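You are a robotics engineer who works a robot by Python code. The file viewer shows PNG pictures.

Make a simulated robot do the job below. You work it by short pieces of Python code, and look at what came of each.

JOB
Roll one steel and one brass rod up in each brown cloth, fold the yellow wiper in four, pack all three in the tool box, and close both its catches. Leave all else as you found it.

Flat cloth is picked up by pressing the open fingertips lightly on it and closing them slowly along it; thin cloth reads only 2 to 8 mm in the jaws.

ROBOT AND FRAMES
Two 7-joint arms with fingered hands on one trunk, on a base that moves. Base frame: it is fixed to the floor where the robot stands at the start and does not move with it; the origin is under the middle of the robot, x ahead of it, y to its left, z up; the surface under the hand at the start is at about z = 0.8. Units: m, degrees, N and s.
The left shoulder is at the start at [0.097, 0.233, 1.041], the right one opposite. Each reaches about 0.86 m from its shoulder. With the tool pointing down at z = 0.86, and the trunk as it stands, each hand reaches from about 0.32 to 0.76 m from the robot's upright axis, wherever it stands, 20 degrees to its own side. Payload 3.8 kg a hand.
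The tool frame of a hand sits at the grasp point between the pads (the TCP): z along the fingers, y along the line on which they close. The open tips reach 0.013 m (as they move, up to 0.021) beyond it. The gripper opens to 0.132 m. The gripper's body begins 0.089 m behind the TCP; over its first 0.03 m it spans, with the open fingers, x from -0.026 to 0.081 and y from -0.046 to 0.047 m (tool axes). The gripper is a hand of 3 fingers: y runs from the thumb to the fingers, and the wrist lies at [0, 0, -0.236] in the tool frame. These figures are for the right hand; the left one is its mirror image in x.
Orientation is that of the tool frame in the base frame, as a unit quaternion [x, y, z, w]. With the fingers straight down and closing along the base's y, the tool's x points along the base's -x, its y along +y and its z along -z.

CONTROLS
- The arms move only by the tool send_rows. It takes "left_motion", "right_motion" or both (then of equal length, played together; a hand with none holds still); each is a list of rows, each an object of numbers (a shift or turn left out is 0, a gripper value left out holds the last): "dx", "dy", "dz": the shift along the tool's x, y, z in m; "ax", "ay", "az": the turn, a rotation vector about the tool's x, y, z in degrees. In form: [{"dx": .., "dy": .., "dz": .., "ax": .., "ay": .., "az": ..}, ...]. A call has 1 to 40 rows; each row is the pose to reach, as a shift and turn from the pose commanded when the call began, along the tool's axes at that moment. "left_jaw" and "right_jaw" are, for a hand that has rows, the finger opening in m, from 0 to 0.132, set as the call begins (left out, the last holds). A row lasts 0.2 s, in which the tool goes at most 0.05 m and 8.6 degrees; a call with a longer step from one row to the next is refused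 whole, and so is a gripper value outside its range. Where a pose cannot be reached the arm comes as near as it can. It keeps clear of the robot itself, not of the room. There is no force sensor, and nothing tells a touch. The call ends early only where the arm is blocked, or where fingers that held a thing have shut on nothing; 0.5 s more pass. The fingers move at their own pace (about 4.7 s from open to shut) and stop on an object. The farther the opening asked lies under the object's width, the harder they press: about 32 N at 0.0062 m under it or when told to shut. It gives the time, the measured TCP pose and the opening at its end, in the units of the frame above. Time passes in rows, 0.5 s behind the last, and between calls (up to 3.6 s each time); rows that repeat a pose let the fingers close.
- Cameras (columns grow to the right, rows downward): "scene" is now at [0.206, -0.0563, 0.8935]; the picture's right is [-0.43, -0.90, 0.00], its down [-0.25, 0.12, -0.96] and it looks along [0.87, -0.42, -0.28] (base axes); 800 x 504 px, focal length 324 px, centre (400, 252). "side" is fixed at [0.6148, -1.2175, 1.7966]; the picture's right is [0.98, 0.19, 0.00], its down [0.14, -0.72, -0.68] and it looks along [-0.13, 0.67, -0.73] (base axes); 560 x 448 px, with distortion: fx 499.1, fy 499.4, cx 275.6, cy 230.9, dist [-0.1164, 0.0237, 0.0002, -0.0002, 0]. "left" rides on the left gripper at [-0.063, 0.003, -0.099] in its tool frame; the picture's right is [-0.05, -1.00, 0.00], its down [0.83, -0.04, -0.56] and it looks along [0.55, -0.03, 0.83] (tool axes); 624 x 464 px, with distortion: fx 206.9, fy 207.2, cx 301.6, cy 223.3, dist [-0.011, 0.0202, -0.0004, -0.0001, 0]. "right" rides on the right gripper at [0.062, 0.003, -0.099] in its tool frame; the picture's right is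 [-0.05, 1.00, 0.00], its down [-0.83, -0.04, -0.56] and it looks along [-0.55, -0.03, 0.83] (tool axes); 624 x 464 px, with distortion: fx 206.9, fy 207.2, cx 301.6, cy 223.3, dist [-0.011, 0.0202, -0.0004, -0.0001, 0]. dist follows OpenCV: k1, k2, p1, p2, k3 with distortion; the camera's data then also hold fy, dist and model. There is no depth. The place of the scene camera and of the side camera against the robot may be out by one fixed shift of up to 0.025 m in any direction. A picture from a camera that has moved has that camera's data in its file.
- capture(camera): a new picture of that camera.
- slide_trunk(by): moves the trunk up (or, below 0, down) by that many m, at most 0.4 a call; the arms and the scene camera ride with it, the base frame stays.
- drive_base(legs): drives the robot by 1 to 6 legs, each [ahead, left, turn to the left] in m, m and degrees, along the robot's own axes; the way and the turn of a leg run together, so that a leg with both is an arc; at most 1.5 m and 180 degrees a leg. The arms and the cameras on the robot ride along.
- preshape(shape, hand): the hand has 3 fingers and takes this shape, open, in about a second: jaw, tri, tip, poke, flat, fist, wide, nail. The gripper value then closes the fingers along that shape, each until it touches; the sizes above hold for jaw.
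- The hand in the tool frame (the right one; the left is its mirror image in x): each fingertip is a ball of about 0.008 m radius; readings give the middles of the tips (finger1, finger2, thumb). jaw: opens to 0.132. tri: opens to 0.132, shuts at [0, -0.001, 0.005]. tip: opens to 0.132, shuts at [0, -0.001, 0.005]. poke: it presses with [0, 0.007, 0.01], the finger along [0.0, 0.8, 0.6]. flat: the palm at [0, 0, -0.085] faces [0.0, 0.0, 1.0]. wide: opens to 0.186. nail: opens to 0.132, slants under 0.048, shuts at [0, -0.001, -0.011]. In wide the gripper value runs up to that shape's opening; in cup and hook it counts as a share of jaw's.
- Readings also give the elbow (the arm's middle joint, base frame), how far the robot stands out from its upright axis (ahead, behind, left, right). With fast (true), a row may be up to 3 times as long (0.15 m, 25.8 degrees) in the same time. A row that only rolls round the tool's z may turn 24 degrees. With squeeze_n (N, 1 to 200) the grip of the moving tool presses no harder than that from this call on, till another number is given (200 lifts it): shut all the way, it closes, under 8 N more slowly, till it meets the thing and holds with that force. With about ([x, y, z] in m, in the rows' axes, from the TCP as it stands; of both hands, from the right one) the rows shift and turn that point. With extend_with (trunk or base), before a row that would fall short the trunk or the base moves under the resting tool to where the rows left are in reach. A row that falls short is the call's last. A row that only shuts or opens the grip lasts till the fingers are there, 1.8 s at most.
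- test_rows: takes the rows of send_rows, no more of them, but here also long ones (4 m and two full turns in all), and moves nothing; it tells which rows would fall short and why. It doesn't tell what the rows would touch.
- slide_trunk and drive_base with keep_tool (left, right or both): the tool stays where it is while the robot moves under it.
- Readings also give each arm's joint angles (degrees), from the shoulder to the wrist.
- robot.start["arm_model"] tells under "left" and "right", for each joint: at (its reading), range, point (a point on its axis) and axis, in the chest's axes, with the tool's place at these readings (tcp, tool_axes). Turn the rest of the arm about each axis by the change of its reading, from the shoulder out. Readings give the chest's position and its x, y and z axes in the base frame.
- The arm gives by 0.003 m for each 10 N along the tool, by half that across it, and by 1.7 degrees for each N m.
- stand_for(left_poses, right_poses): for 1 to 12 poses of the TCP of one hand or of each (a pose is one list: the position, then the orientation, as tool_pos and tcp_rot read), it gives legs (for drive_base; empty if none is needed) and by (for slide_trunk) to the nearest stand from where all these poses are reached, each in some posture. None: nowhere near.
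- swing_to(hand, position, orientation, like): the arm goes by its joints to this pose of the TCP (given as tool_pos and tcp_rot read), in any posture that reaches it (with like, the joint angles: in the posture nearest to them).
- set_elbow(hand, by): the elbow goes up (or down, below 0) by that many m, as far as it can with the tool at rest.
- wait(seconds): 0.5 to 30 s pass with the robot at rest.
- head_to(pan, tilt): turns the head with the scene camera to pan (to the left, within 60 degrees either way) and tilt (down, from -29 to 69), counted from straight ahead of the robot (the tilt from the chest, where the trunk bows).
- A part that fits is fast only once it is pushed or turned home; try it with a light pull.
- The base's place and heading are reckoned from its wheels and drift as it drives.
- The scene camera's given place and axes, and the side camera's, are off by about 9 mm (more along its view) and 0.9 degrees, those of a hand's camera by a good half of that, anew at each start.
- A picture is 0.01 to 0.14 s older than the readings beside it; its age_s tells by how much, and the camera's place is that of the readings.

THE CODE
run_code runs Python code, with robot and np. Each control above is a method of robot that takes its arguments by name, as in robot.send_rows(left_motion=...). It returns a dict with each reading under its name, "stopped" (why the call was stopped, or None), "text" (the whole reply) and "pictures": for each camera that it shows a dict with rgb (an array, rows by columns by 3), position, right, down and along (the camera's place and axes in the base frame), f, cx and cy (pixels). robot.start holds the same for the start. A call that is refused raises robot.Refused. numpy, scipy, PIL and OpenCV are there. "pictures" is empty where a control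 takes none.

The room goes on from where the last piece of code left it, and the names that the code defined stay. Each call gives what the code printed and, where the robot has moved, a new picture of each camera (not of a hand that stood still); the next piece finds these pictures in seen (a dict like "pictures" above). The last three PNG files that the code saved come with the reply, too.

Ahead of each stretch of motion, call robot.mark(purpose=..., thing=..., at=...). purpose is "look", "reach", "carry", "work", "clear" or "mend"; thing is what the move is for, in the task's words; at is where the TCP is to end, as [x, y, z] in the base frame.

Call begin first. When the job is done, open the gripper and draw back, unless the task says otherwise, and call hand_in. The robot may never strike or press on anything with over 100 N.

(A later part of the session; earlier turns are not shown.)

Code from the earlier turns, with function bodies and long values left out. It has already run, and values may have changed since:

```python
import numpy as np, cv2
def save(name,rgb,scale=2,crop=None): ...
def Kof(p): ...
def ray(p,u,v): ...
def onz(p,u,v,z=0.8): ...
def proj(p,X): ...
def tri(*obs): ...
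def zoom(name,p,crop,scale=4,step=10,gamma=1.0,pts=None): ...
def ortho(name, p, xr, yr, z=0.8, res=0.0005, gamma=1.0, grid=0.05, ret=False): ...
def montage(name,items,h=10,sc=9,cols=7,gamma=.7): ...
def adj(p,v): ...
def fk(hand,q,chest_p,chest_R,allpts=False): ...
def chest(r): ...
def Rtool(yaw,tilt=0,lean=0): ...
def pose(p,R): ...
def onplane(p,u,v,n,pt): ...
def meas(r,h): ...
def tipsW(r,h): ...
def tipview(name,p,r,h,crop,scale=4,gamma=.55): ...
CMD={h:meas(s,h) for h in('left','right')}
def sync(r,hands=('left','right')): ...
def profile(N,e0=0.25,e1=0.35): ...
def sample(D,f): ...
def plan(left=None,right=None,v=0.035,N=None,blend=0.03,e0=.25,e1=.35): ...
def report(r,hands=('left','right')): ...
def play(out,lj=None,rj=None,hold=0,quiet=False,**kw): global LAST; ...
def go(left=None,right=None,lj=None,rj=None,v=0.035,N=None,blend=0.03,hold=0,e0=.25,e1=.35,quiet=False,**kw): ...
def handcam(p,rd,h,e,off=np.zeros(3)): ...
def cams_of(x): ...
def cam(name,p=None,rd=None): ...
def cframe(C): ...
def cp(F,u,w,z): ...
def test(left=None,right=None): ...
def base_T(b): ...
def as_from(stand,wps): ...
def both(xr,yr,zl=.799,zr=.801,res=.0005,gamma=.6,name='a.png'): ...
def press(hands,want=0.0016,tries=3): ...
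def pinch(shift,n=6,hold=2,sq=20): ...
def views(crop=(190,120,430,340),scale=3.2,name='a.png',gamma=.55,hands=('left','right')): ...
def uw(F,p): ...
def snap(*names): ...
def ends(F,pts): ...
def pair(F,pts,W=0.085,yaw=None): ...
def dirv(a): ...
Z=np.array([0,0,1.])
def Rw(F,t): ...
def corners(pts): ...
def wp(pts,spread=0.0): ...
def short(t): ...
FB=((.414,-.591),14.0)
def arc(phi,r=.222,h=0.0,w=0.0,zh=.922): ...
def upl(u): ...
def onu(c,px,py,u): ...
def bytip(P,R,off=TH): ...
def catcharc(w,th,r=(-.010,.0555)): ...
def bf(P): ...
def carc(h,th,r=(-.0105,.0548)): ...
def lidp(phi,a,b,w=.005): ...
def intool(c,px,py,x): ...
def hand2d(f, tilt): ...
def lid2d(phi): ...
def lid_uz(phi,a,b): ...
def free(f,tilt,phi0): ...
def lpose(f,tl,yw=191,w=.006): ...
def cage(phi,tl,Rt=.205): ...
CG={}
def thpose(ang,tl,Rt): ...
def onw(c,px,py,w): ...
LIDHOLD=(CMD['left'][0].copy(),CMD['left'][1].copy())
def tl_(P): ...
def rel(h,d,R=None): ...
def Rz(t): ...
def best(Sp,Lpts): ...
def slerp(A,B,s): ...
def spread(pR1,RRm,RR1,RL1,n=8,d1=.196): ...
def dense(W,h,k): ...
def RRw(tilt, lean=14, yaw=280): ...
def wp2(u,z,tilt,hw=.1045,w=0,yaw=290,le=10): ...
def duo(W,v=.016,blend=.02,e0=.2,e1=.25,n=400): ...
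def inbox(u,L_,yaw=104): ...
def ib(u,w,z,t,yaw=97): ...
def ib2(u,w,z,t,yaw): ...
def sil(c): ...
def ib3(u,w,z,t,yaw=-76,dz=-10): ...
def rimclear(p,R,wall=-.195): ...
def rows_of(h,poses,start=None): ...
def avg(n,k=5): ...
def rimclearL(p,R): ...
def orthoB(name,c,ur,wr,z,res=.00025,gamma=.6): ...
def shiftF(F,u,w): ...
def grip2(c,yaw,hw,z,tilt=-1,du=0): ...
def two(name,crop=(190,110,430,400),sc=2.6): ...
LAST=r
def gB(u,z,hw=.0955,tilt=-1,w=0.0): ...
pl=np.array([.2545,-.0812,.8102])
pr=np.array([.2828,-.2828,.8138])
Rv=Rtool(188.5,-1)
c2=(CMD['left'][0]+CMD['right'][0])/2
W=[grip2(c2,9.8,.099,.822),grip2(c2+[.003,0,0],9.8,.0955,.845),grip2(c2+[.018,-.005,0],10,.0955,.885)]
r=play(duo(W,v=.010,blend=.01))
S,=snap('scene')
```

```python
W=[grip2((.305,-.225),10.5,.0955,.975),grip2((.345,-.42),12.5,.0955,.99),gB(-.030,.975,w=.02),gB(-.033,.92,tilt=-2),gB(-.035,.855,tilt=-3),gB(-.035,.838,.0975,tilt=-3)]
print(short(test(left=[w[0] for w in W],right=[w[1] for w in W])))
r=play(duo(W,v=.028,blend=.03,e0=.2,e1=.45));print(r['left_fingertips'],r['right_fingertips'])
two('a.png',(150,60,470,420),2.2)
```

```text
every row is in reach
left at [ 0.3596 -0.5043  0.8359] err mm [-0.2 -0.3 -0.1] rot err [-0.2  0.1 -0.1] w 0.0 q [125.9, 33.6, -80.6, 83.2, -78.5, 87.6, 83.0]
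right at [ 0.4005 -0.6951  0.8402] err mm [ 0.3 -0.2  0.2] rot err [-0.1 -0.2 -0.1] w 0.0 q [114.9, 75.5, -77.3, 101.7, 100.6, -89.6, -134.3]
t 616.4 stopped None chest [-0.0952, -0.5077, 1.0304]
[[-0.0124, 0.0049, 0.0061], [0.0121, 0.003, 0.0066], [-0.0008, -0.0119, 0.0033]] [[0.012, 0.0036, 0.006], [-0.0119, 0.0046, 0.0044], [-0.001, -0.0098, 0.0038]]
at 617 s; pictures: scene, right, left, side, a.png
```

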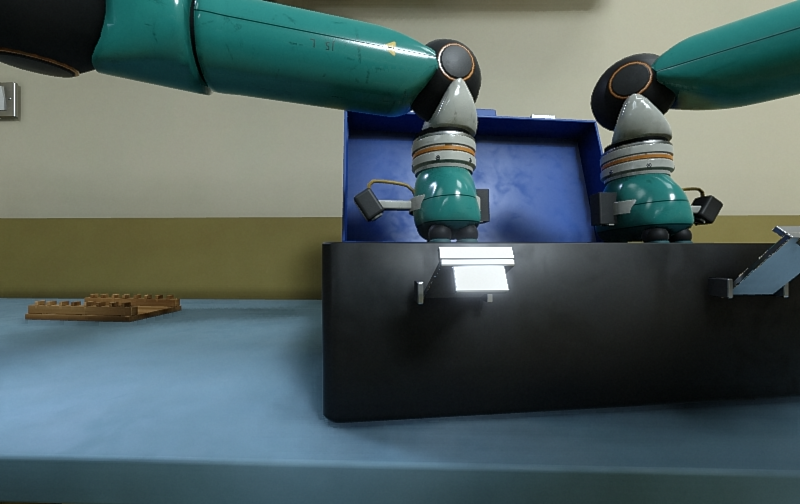

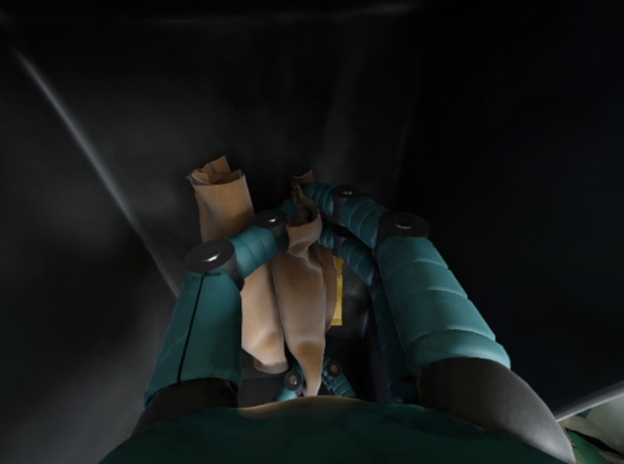

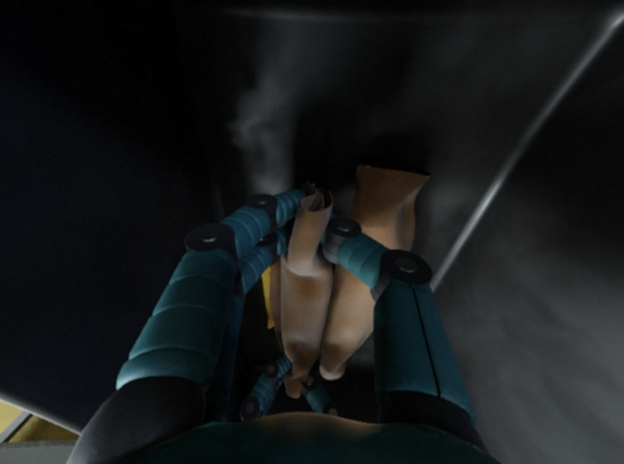

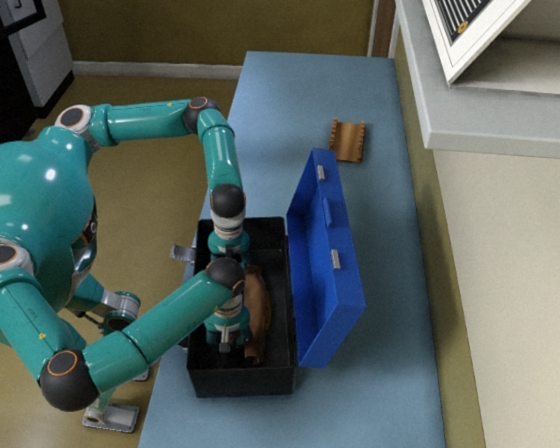

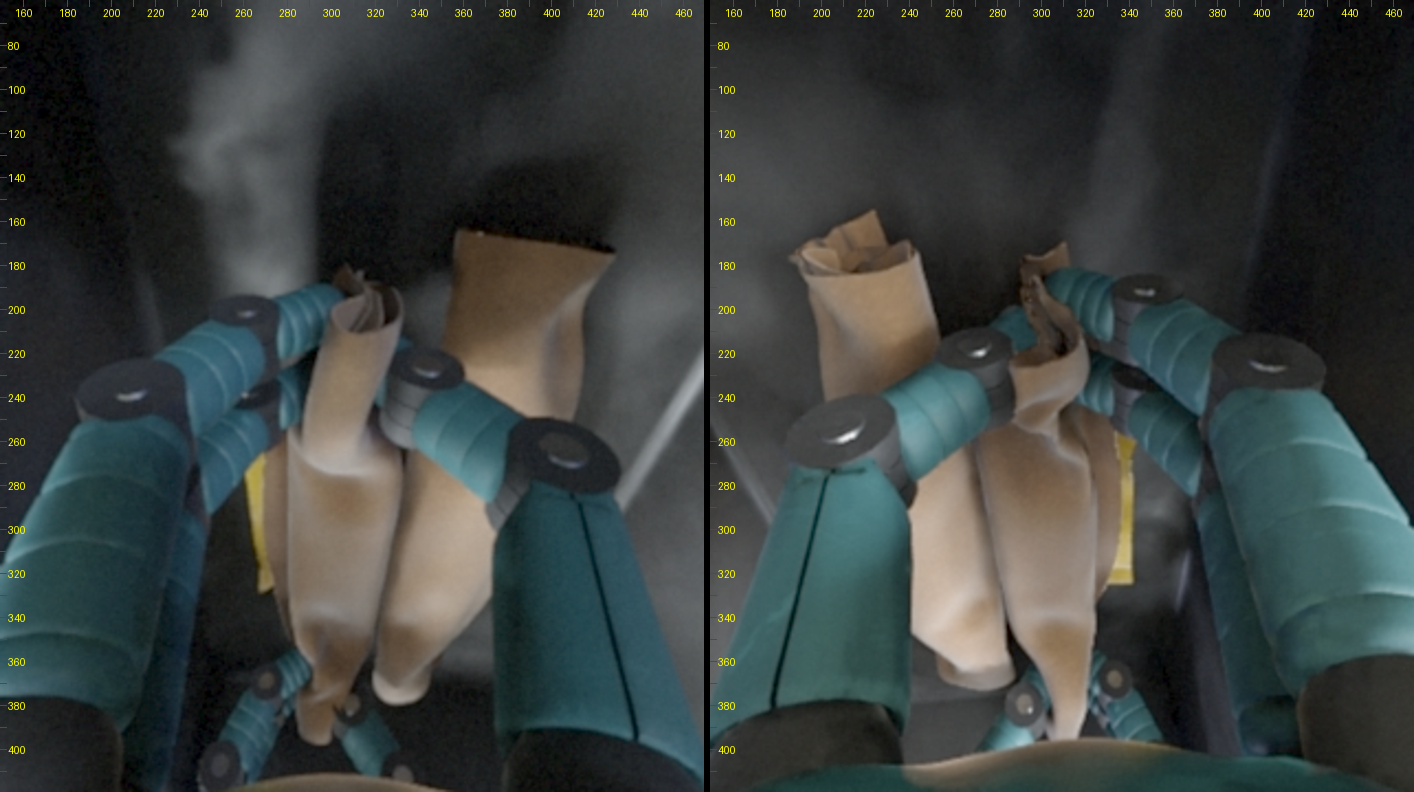

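```python
r=play(duo([gB(-.035,.831,.099,tilt=-3)],v=.004),quiet=True)
robot.mark(purpose='clear',thing='second brown cloth roll',at=list(map(float,gB(-.025,.94)[0][0])))
o=duo([gB(-.034,.868,.099,tilt=-3),gB(-.028,.94,.099,tilt=0)],v=.02,e0=.45,e1=.2);o={h:[CMD[h]]*5+o[h] for h in o}
r=play(o,lj=.028,rj=.028)
Rr,L=avg('right',2),avg('left',2)
zoom('a.png',L,(220,80,420,330),4,gamma=.55);zoom('b.png',Rr,(200,80,400,330),4,gamma=.55)
```

```text
left at [ 0.3657 -0.5006  0.9384] err mm [-0.6  0.3  0.4] rot err [-0.3  0.2 -0.1] w 0.0293 q [135.4, 35.3, -77.4, 79.6, -73.1, 95.1, 81.4]
right at [ 0.4068 -0.695   0.9424] err mm [-0.6 -0.3  0.4] rot err [-0.2  0.1 -0.1] w 0.0297 q [125.1, 76.5, -73.9, 97.4, 105.9, -99.2, -135.7]
t 621.1 stopped None chest [-0.0956, -0.5077, 1.0307]
at 621 s; pictures: scene, right, left, side, a.png, b.png
```

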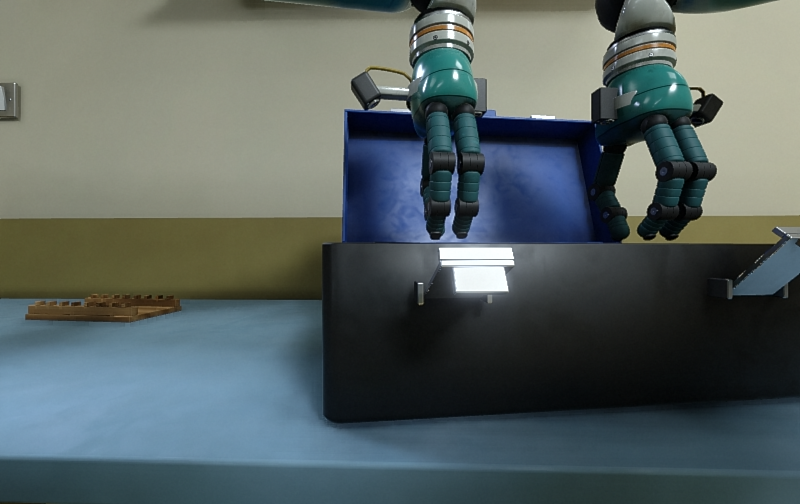

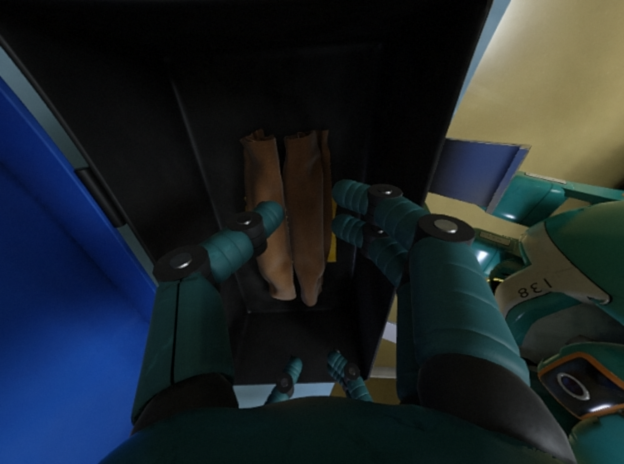

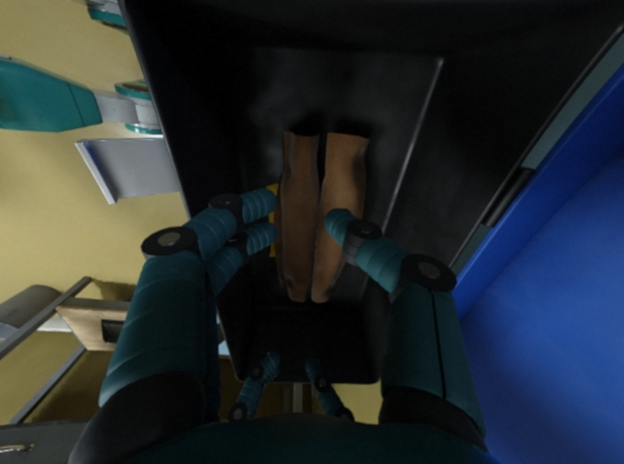

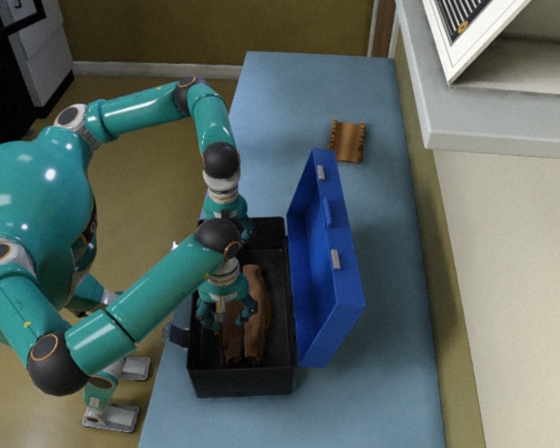

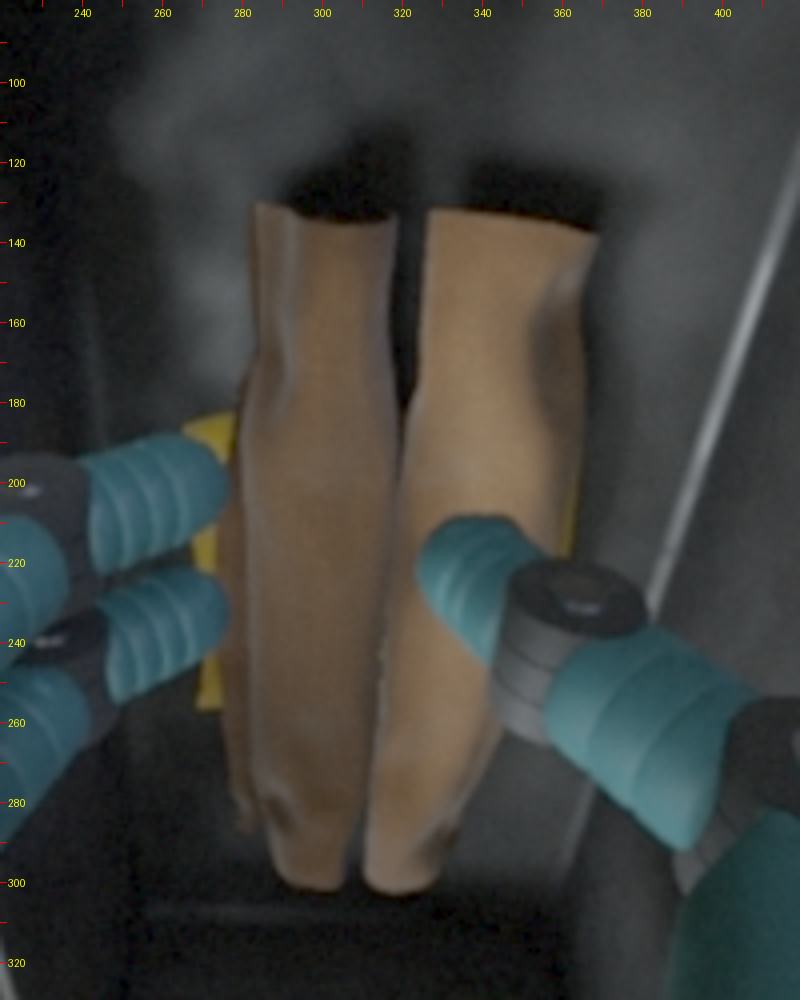

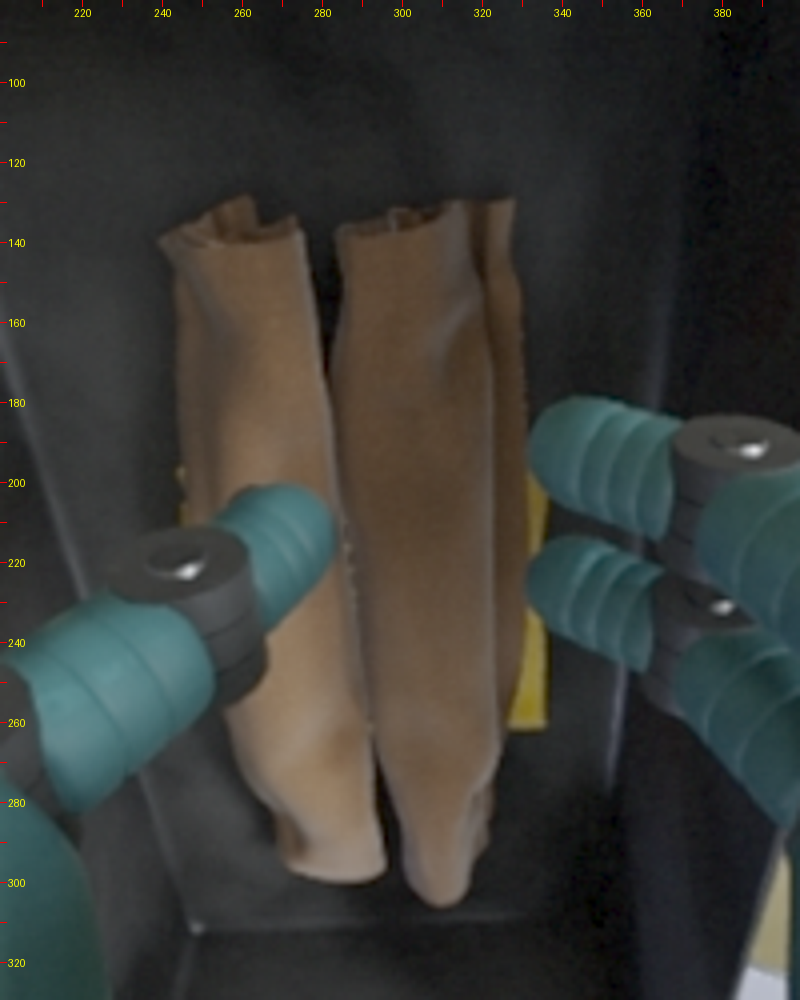

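```python
p0,R0=LIDHOLD;ed,el=dirv(14),dirv(104);print(bf(p0))
WL=[(cp(FB,-.02,.11,1.04),Rtool(188,12)),(cp(FB,.03,.11,1.14),Rtool(182,32)),(p0-.07*ed+.056*Z+.035*el,Rtool(180,42)),(p0-.012*ed+.03*Z+.012*el,Rtool(180,40)),(p0,R0)]
PARK=(cp(FB,-.215,-.19,1.01),Rtool(194,5,-20))
WRr=[(cp(FB,-.05,-.12,.99),Rtool(194,0,-5)),PARK]
for w in WL: print(bf(w[0]),[bf(w[0]+w[1]@np.array(q)) for q in((0,.067,.005),(0,-.068,.004))])
seq=((122,38,.214,180,.06),(116,38,.211,180,.04),(110,38,.208,181,.02))
ARC=[lpose(thpose(ang,tl,Rt),tl,yw,w) for ang,tl,Rt,yw,w in seq]+[lpose(CG[ph][0],CG[ph][1],yw) for ph,yw in((75,182),(65,183),(55,184))]
DOWN=[lpose(lid_uz(ph,a,b),tl,yw) for ph,a,b,tl,yw in((45,.2,-.009,40,185),(38,.206,-.010,41,186),(30,.212,-.011,42,188),(20,.217,-.011,44,190),(10,.221,-.011,46,191),(2,.2225,-.011,48,191))]
print(short(test(left=WL+ARC+DOWN,right=[WRr[0]]+[PARK]*(len(WL+ARC+DOWN)-1))))
for (ang,tl,Rt,yw,w) in seq: print(ang,free(thpose(ang,tl,Rt),tl,ang-21))
for ph in(75,65,55): print(ph,free(CG[ph][0],CG[ph][1],ph))
S,SD=snap('scene','side')
print(onw(S,597,121,-.1946),onw(S,621.5,240,-.1946),onw(S,344.5,110,.2),onw(S,342.5,240,.2))
```

```text
[0.1829 0.0514 1.0714]
[-0.02  0.11  1.04] [array([-0.0841,  0.1167,  1.0212]), array([0.047 , 0.103 , 1.0502])]
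[0.03 0.11 1.14] [array([-0.023 ,  0.1213,  1.1003]), array([0.0885, 0.0976, 1.1726])]
[0.1129 0.0864 1.1274] [array([0.0679, 0.0976, 1.0789]), array([0.1646, 0.0735, 1.1699])]
[0.1709 0.0634 1.1014] [array([0.1242, 0.075 , 1.0545]), array([0.224 , 0.0501, 1.1421])]
[0.1829 0.0514 1.0714] [array([0.1347, 0.0634, 1.0262]), array([0.2373, 0.0378, 1.1101])]
every row is in reach
122 (96.0, 'p', 101.5, 't')
116 (88.5, 'p', 95.5, 't')
110 (80.0, 'p', 89.5, 't')
75 (75, 'f', 84.5, 't')
65 (65, 'f', 75.5, 't')
55 (55, 'f', 66.0, 't')
[ 0.1454 -0.1946  1.1238] [ 0.0967 -0.1946  0.9333] [0.1141 0.2    1.1057] [0.0412 0.2    0.9305]
at 621 s; pictures: scene, side
```

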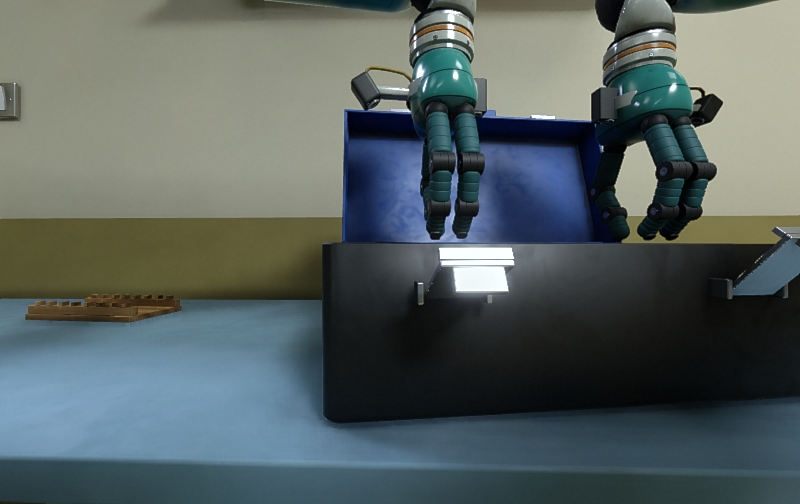

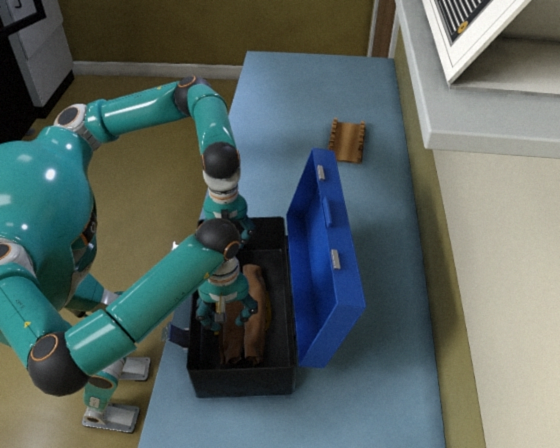

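```python
robot.mark(purpose='reach',thing='tool box lid',at=list(map(float,p0)))
r=go(left=WL,right=WRr,lj=.118,rj=.06,v=.028,blend=.025,e0=.25,e1=.5)
S,L,SD=snap('scene','left','side')
print([bf(t) for t in tipsW(LAST,'left')])
zoom('a.png',SD,(230,110,400,400),3.5,gamma=.6)
```

```text
left at [ 0.5789 -0.4972  1.0716] err mm [-0.2 -0.3  0.2] rot err [ 0.1 -0.2  0. ] w 0.1171 q [143.5, 24.6, -78.3, 45.1, -100.4, 78.8, 46.8]
right at [ 0.2506 -0.8275  1.01  ] err mm [-0.8 -0.1 -0. ] rot err [-0.1  0.  -0. ] w 0.06 q [124.8, 121.8, -68.9, 116.2, 132.7, -95.9, -157.3]
t 625.8 stopped None chest [-0.0955, -0.5076, 1.0315]
[array([0.1371, 0.0743, 1.0268]), array([0.1313, 0.0516, 1.0264]), array([0.237 , 0.0373, 1.1112])]
at 626 s; pictures: scene, right, left, side, a.png
```

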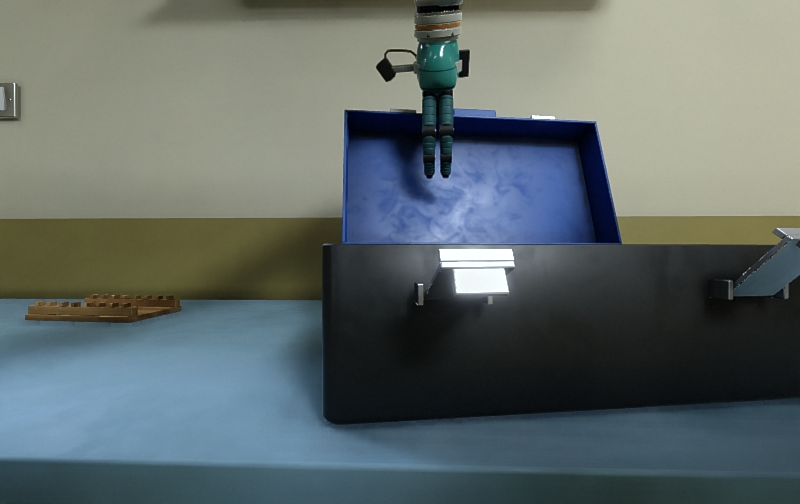

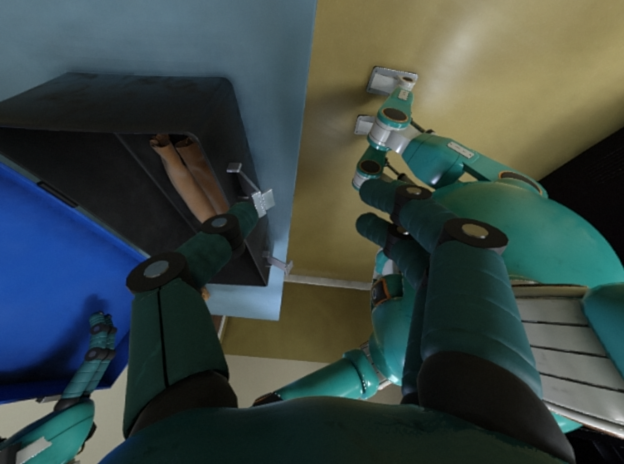

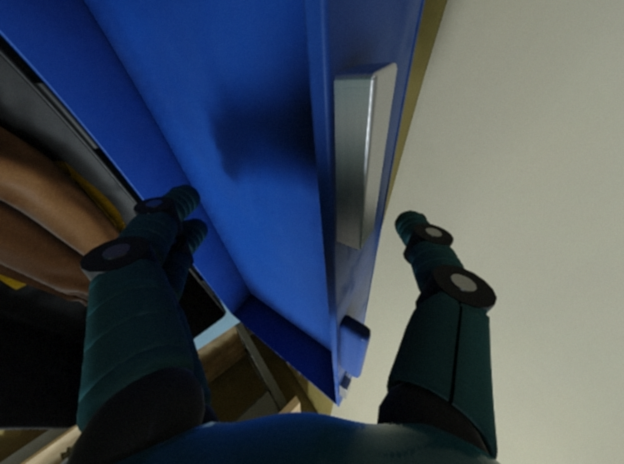

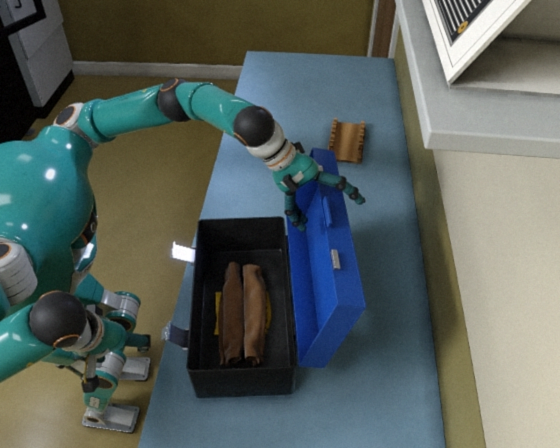

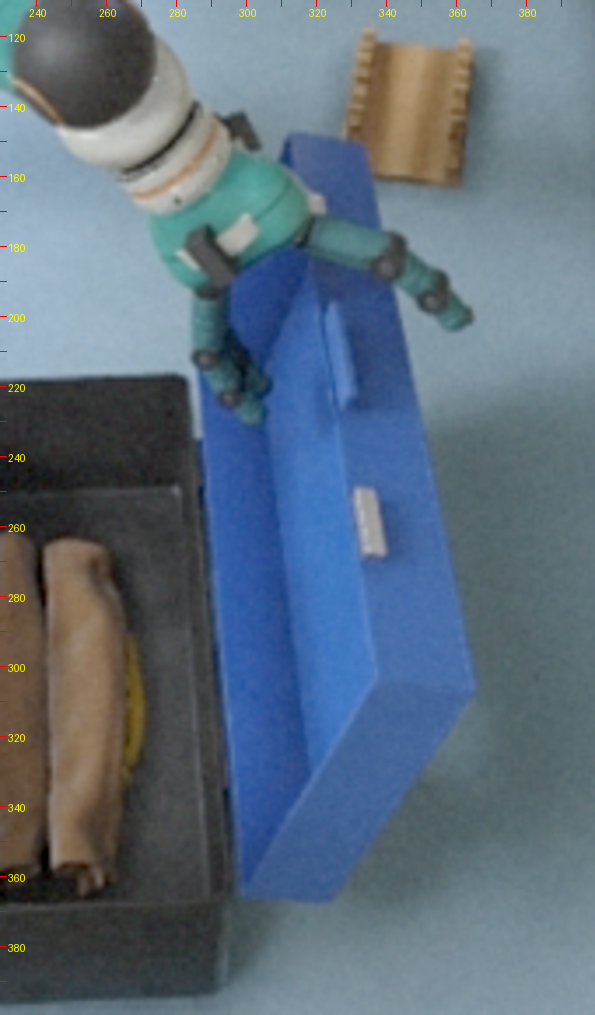

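```python
robot.mark(purpose='work',thing='tool box lid',at=list(map(float,DOWN[-1][0])))
a=plan(right=None,left=[ARC[0]],N=6)['left']
sv=CMD['left'];CMD['left']=ARC[0];b=plan(left=ARC[1:5],v=.013,blend=.02,e0=.15,e1=.2)['left'];CMD['left']=sv
r=play({'left':a+b},lj=.085)
S,L,SD=snap('scene','left','side')
zoom('a.png',SD,(150,110,360,400),3.5,gamma=.6)
```

```text
left at [ 0.489  -0.5737  1.0971] err mm [-0.7 -0.6 -0.1] rot err [-0.2  0.1 -0.1] w 0.0834 q [150.2, 20.8, -77.1, 55.7, -98.7, 88.5, 64.0]
t 630.6 stopped None chest [-0.0956, -0.5076, 1.0315]
at 631 s; pictures: scene, left, side, a.png
```

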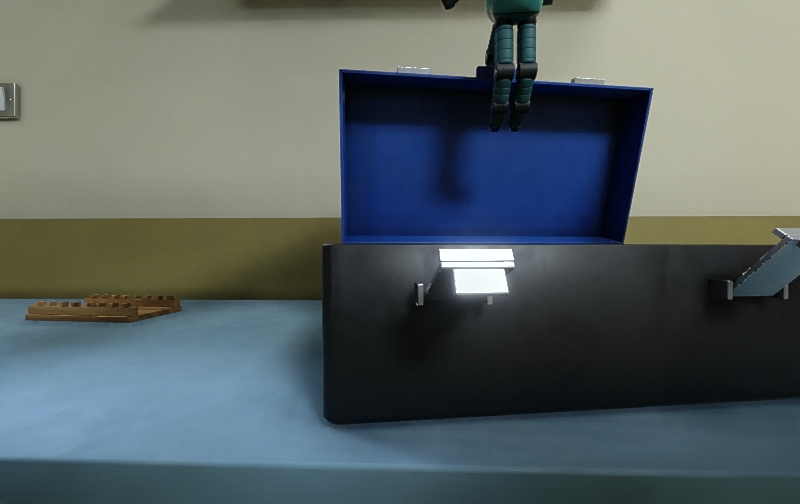

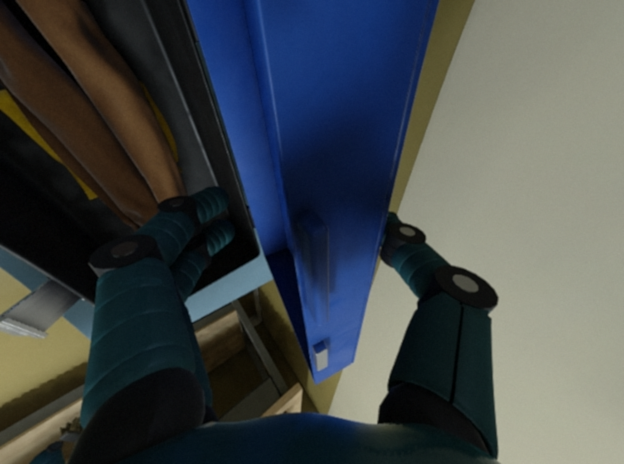

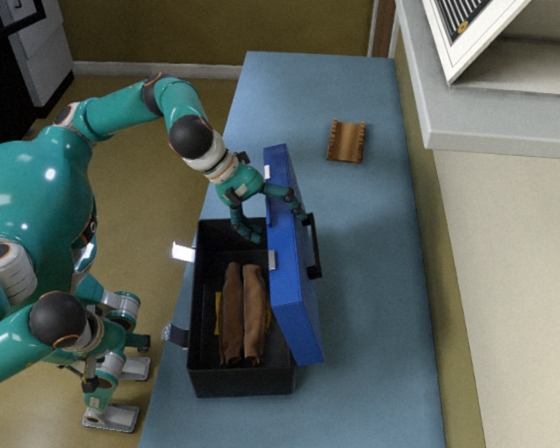

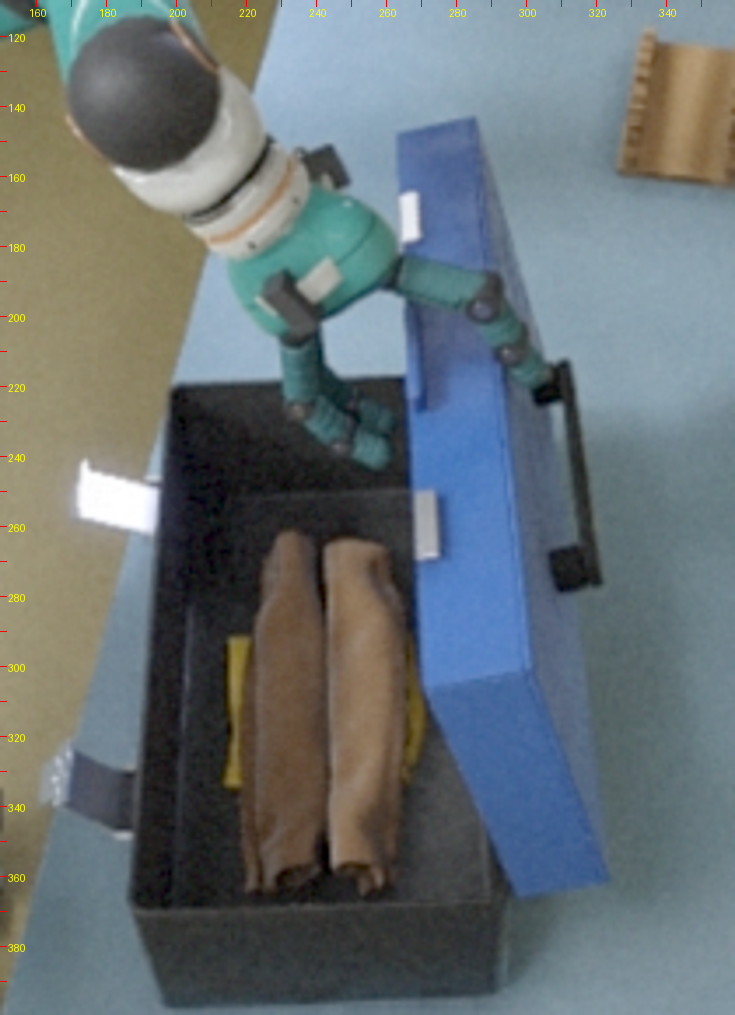

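```python
r=go(left=ARC[5:]+DOWN[:5],v=.016,blend=.02,e0=.2,e1=.3)
S,L,Rr,SD=snap('scene','left','right','side')
zoom('a.png',S,(300,100,800,330),2.8,gamma=.6)
print([bf(t) for t in tipsW(LAST,'left')])
```

```text
left at [ 0.3326 -0.6068  0.987 ] err mm [-0.6 -0.2 -0.7] rot err [-0.1 -0.4 -0.3] w 0.0848 q [151.9, 19.0, -83.9, 98.4, -103.8, 96.6, 114.6]
t 634.6 stopped None chest [-0.0953, -0.5076, 1.0306]
[array([-0.1132,  0.0172,  0.9476]), array([-0.1156, -0.0072,  0.946 ]), array([-0.0433,  0.0026,  1.0207])]
at 635 s; pictures: scene, left, side, a.png
```

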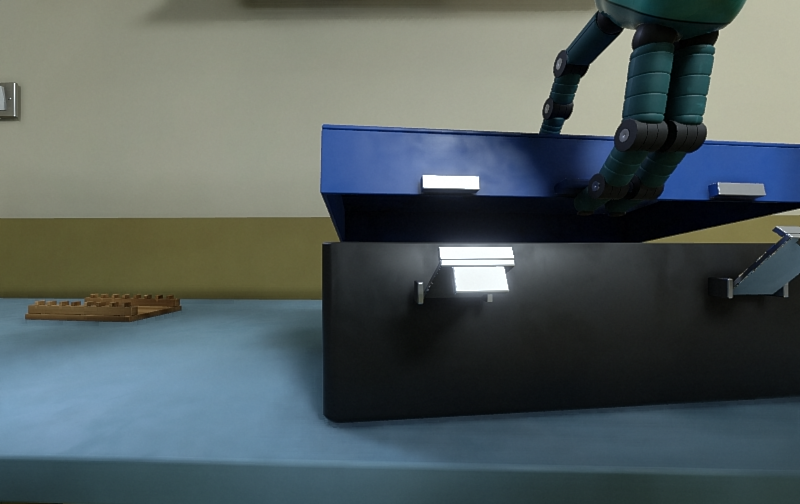

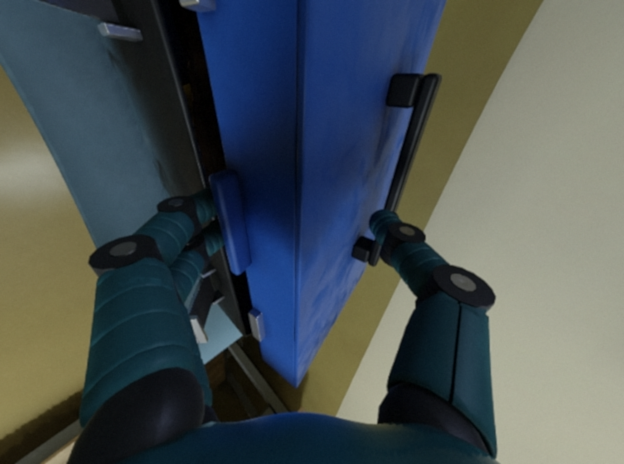

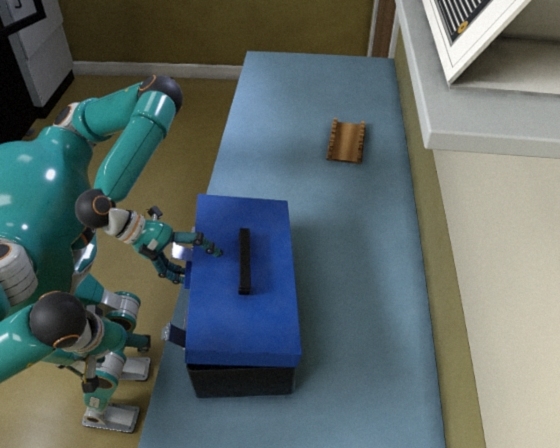

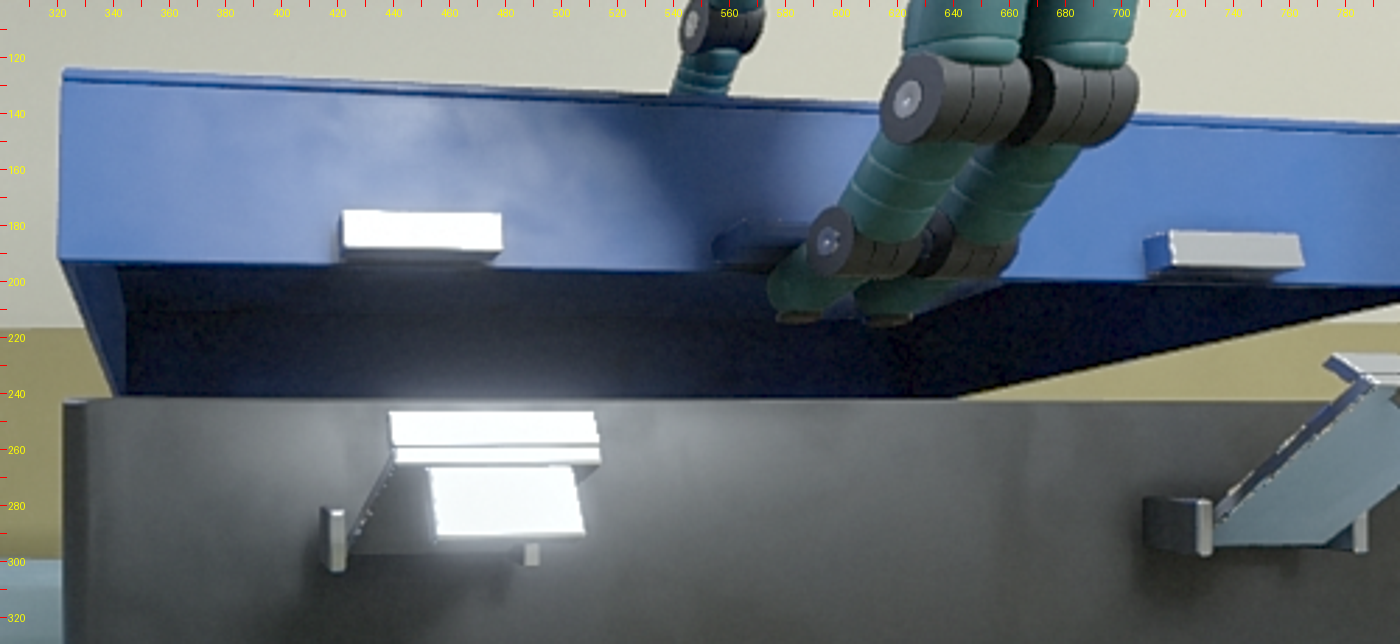

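```python
FG2=np.array([0,.0685,.005])
PVs={'L':((-.112,.8895),.1145,58),'R':((-.118,.891),-.106,37)}
def cball(k,th,r=(-.0265,.045),dpv=(0,0)):
    pv,w,_=PVs[k];a=np.radians(th);return cp(FB,pv[0]+dpv[0]+r[0]*np.cos(a)-r[1]*np.sin(a),w,pv[1]+dpv[1]+r[0]*np.sin(a)+r[1]*np.cos(a))
pre=[DOWN[5],lpose((-.1165,.9065),48),lpose((-.135,.906),48)]
for tl,ln in((48,0),(42,0),(42,20),(38,25),(45,30)):
    R=Rtool(194,tl,ln)
    ws=[bytip(cball('L',t),R,FG2) for t in(75,58,30,0)]
    print('left hand L',tl,ln,np.round(bf(ws[0][0]+R@np.array([0,-.069,.004])),3),short(test(left=pre+ws))[:150])
for tl,ln in((48,0),(42,0),(35,0),(35,-20),(42,-25)):
    R=Rtool(194,tl,ln)
    ws=[bytip(cball('R',t),R,FG2) for t in(52,37,20,0)]
    print('right hand R',tl,ln,np.round(bf(ws[0][0]+R@np.array([0,-.069,.004])),3),short(test(right=ws))[:150])
for tl,ln in((48,0),(42,0),(42,20)):
    R=Rtool(194,tl,ln)
    ws=[bytip(cball('R',t),R,FG2) for t in(52,37,20,0)]
    print('left hand R',tl,ln,short(test(left=pre+ws))[:150])
```

```text
left hand L 48 0 [-0.071  0.114  0.978] every row is in reach
left hand L 42 0 [-0.061  0.114  0.968] every row is in reach
left hand L 42 20 [-0.061  0.115  0.968] every row is in reach
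left hand L 38 25 [-0.054  0.115  0.961] every row is in reach
left hand L 45 30 [-0.066  0.115  0.973] left hand would fall short: row 4, 5 (row 4: joint 4 at its end (1 is at the shoulder); short by 0.009 m and 2.0 degrees; another posture of the arm r
right hand R 48 0 [-0.078 -0.106  1.001] right hand would fall short: row 1, 2, 3, 4 (row 1: joint 4 at its end (1 is at the shoulder); short by 0.043 m and 15.0 degrees; another posture of t
right hand R 42 0 [-0.068 -0.106  0.991] right hand would fall short: row 1, 2 (row 1: joint 2, 4 at its end (1 is at the shoulder); short by 0.018 m and 6.0 degrees; another posture of the a
right hand R 35 0 [-0.058 -0.106  0.978] every row is in reach
right hand R 35 -20 [-0.058 -0.106  0.978] every row is in reach
right hand R 42 -25 [-0.068 -0.106  0.99 ] every row is in reach
left hand R 48 0 every row is in reach
left hand R 42 0 every row is in reach
left hand R 42 20 every row is in reach
at 635 s; pictures: scene, side
```

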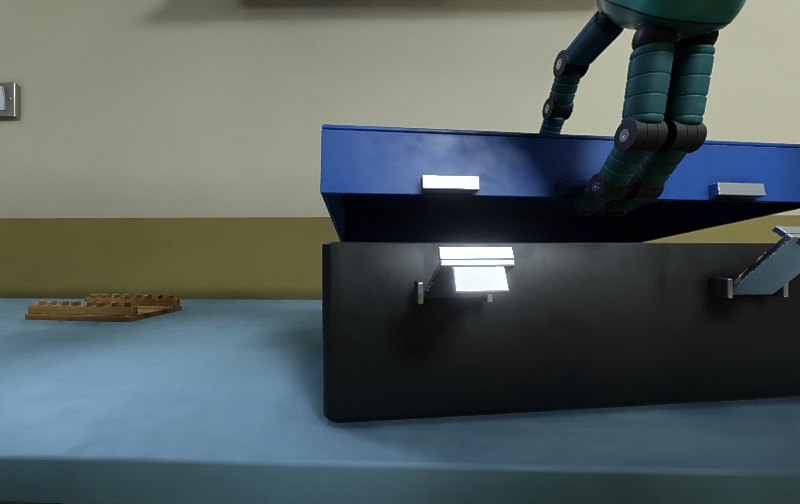

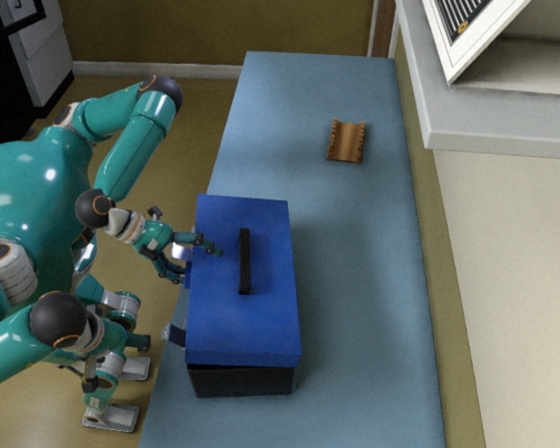

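```python
FG2=np.array([0,.0732,.005]);RC=Rtool(194,48,0)
W1=[DOWN[5],lpose((-.1170,.9055),48),lpose((-.138,.9055),48)]
W2=[(cp(FB,-.14,.04,.948),Rtool(193,46)),(cp(FB,-.142,.105,.938),Rtool(194,46)),bytip(cball('L',70,(-.029,.048)),RC,FG2)]
print([bf(w[0]) for w in W1+W2]);t=test(left=W1+W2+[bytip(cball('L',t),RC,FG2) for t in(58,30,0)]);print(short(t))
if 'every row' in t:
    r=go(left=W1,v=.008,blend=.004,e0=.3,e1=.2,quiet=True)
    robot.mark(purpose='reach',thing='left catch of the tool box',at=list(map(float,W2[-1][0])))
    r=go(left=W2,lj=.13,v=.018,blend=.015,e0=.35,e1=.4)
    print(r['left_fingertips'],[bf(t) for t in tipsW(LAST,'left')])
    S,L=snap('scene','left')
    zoom('a.png',S,(300,130,800,350),2.8,gamma=.6);tipview('b.png',L,LAST,'left',(110,100,370,330),4.5)
```

```text
[array([-0.0868,  0.0045,  0.9579]), array([-0.088 ,  0.0045,  0.9467]), array([-0.109 ,  0.0045,  0.9467]), array([-0.14 ,  0.04 ,  0.948]), array([-0.142,  0.105,  0.938]), array([-0.1218,  0.1145,  0.9364])]
every row is in reach
left at [ 0.2681 -0.5095  0.9363] err mm [-0.1 -0.1 -0.1] rot err [ 0.1  0.  -0. ] w 0.1309 q [149.2, 27.7, -86.6, 126.3, -103.4, 102.2, 136.0]
t 640.0 stopped None chest [-0.0952, -0.5077, 1.0299]
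[[-0.0116, 0.073, 0.0059], [0.0121, 0.0736, 0.0055], [-0.0003, -0.0741, 0.004]] [array([-0.1663,  0.1261,  0.8781]), array([-0.167 ,  0.1024,  0.8779]), array([-0.0693,  0.1146,  0.9887])]
at 640 s; pictures: scene, left, side, a.png, b.png
```

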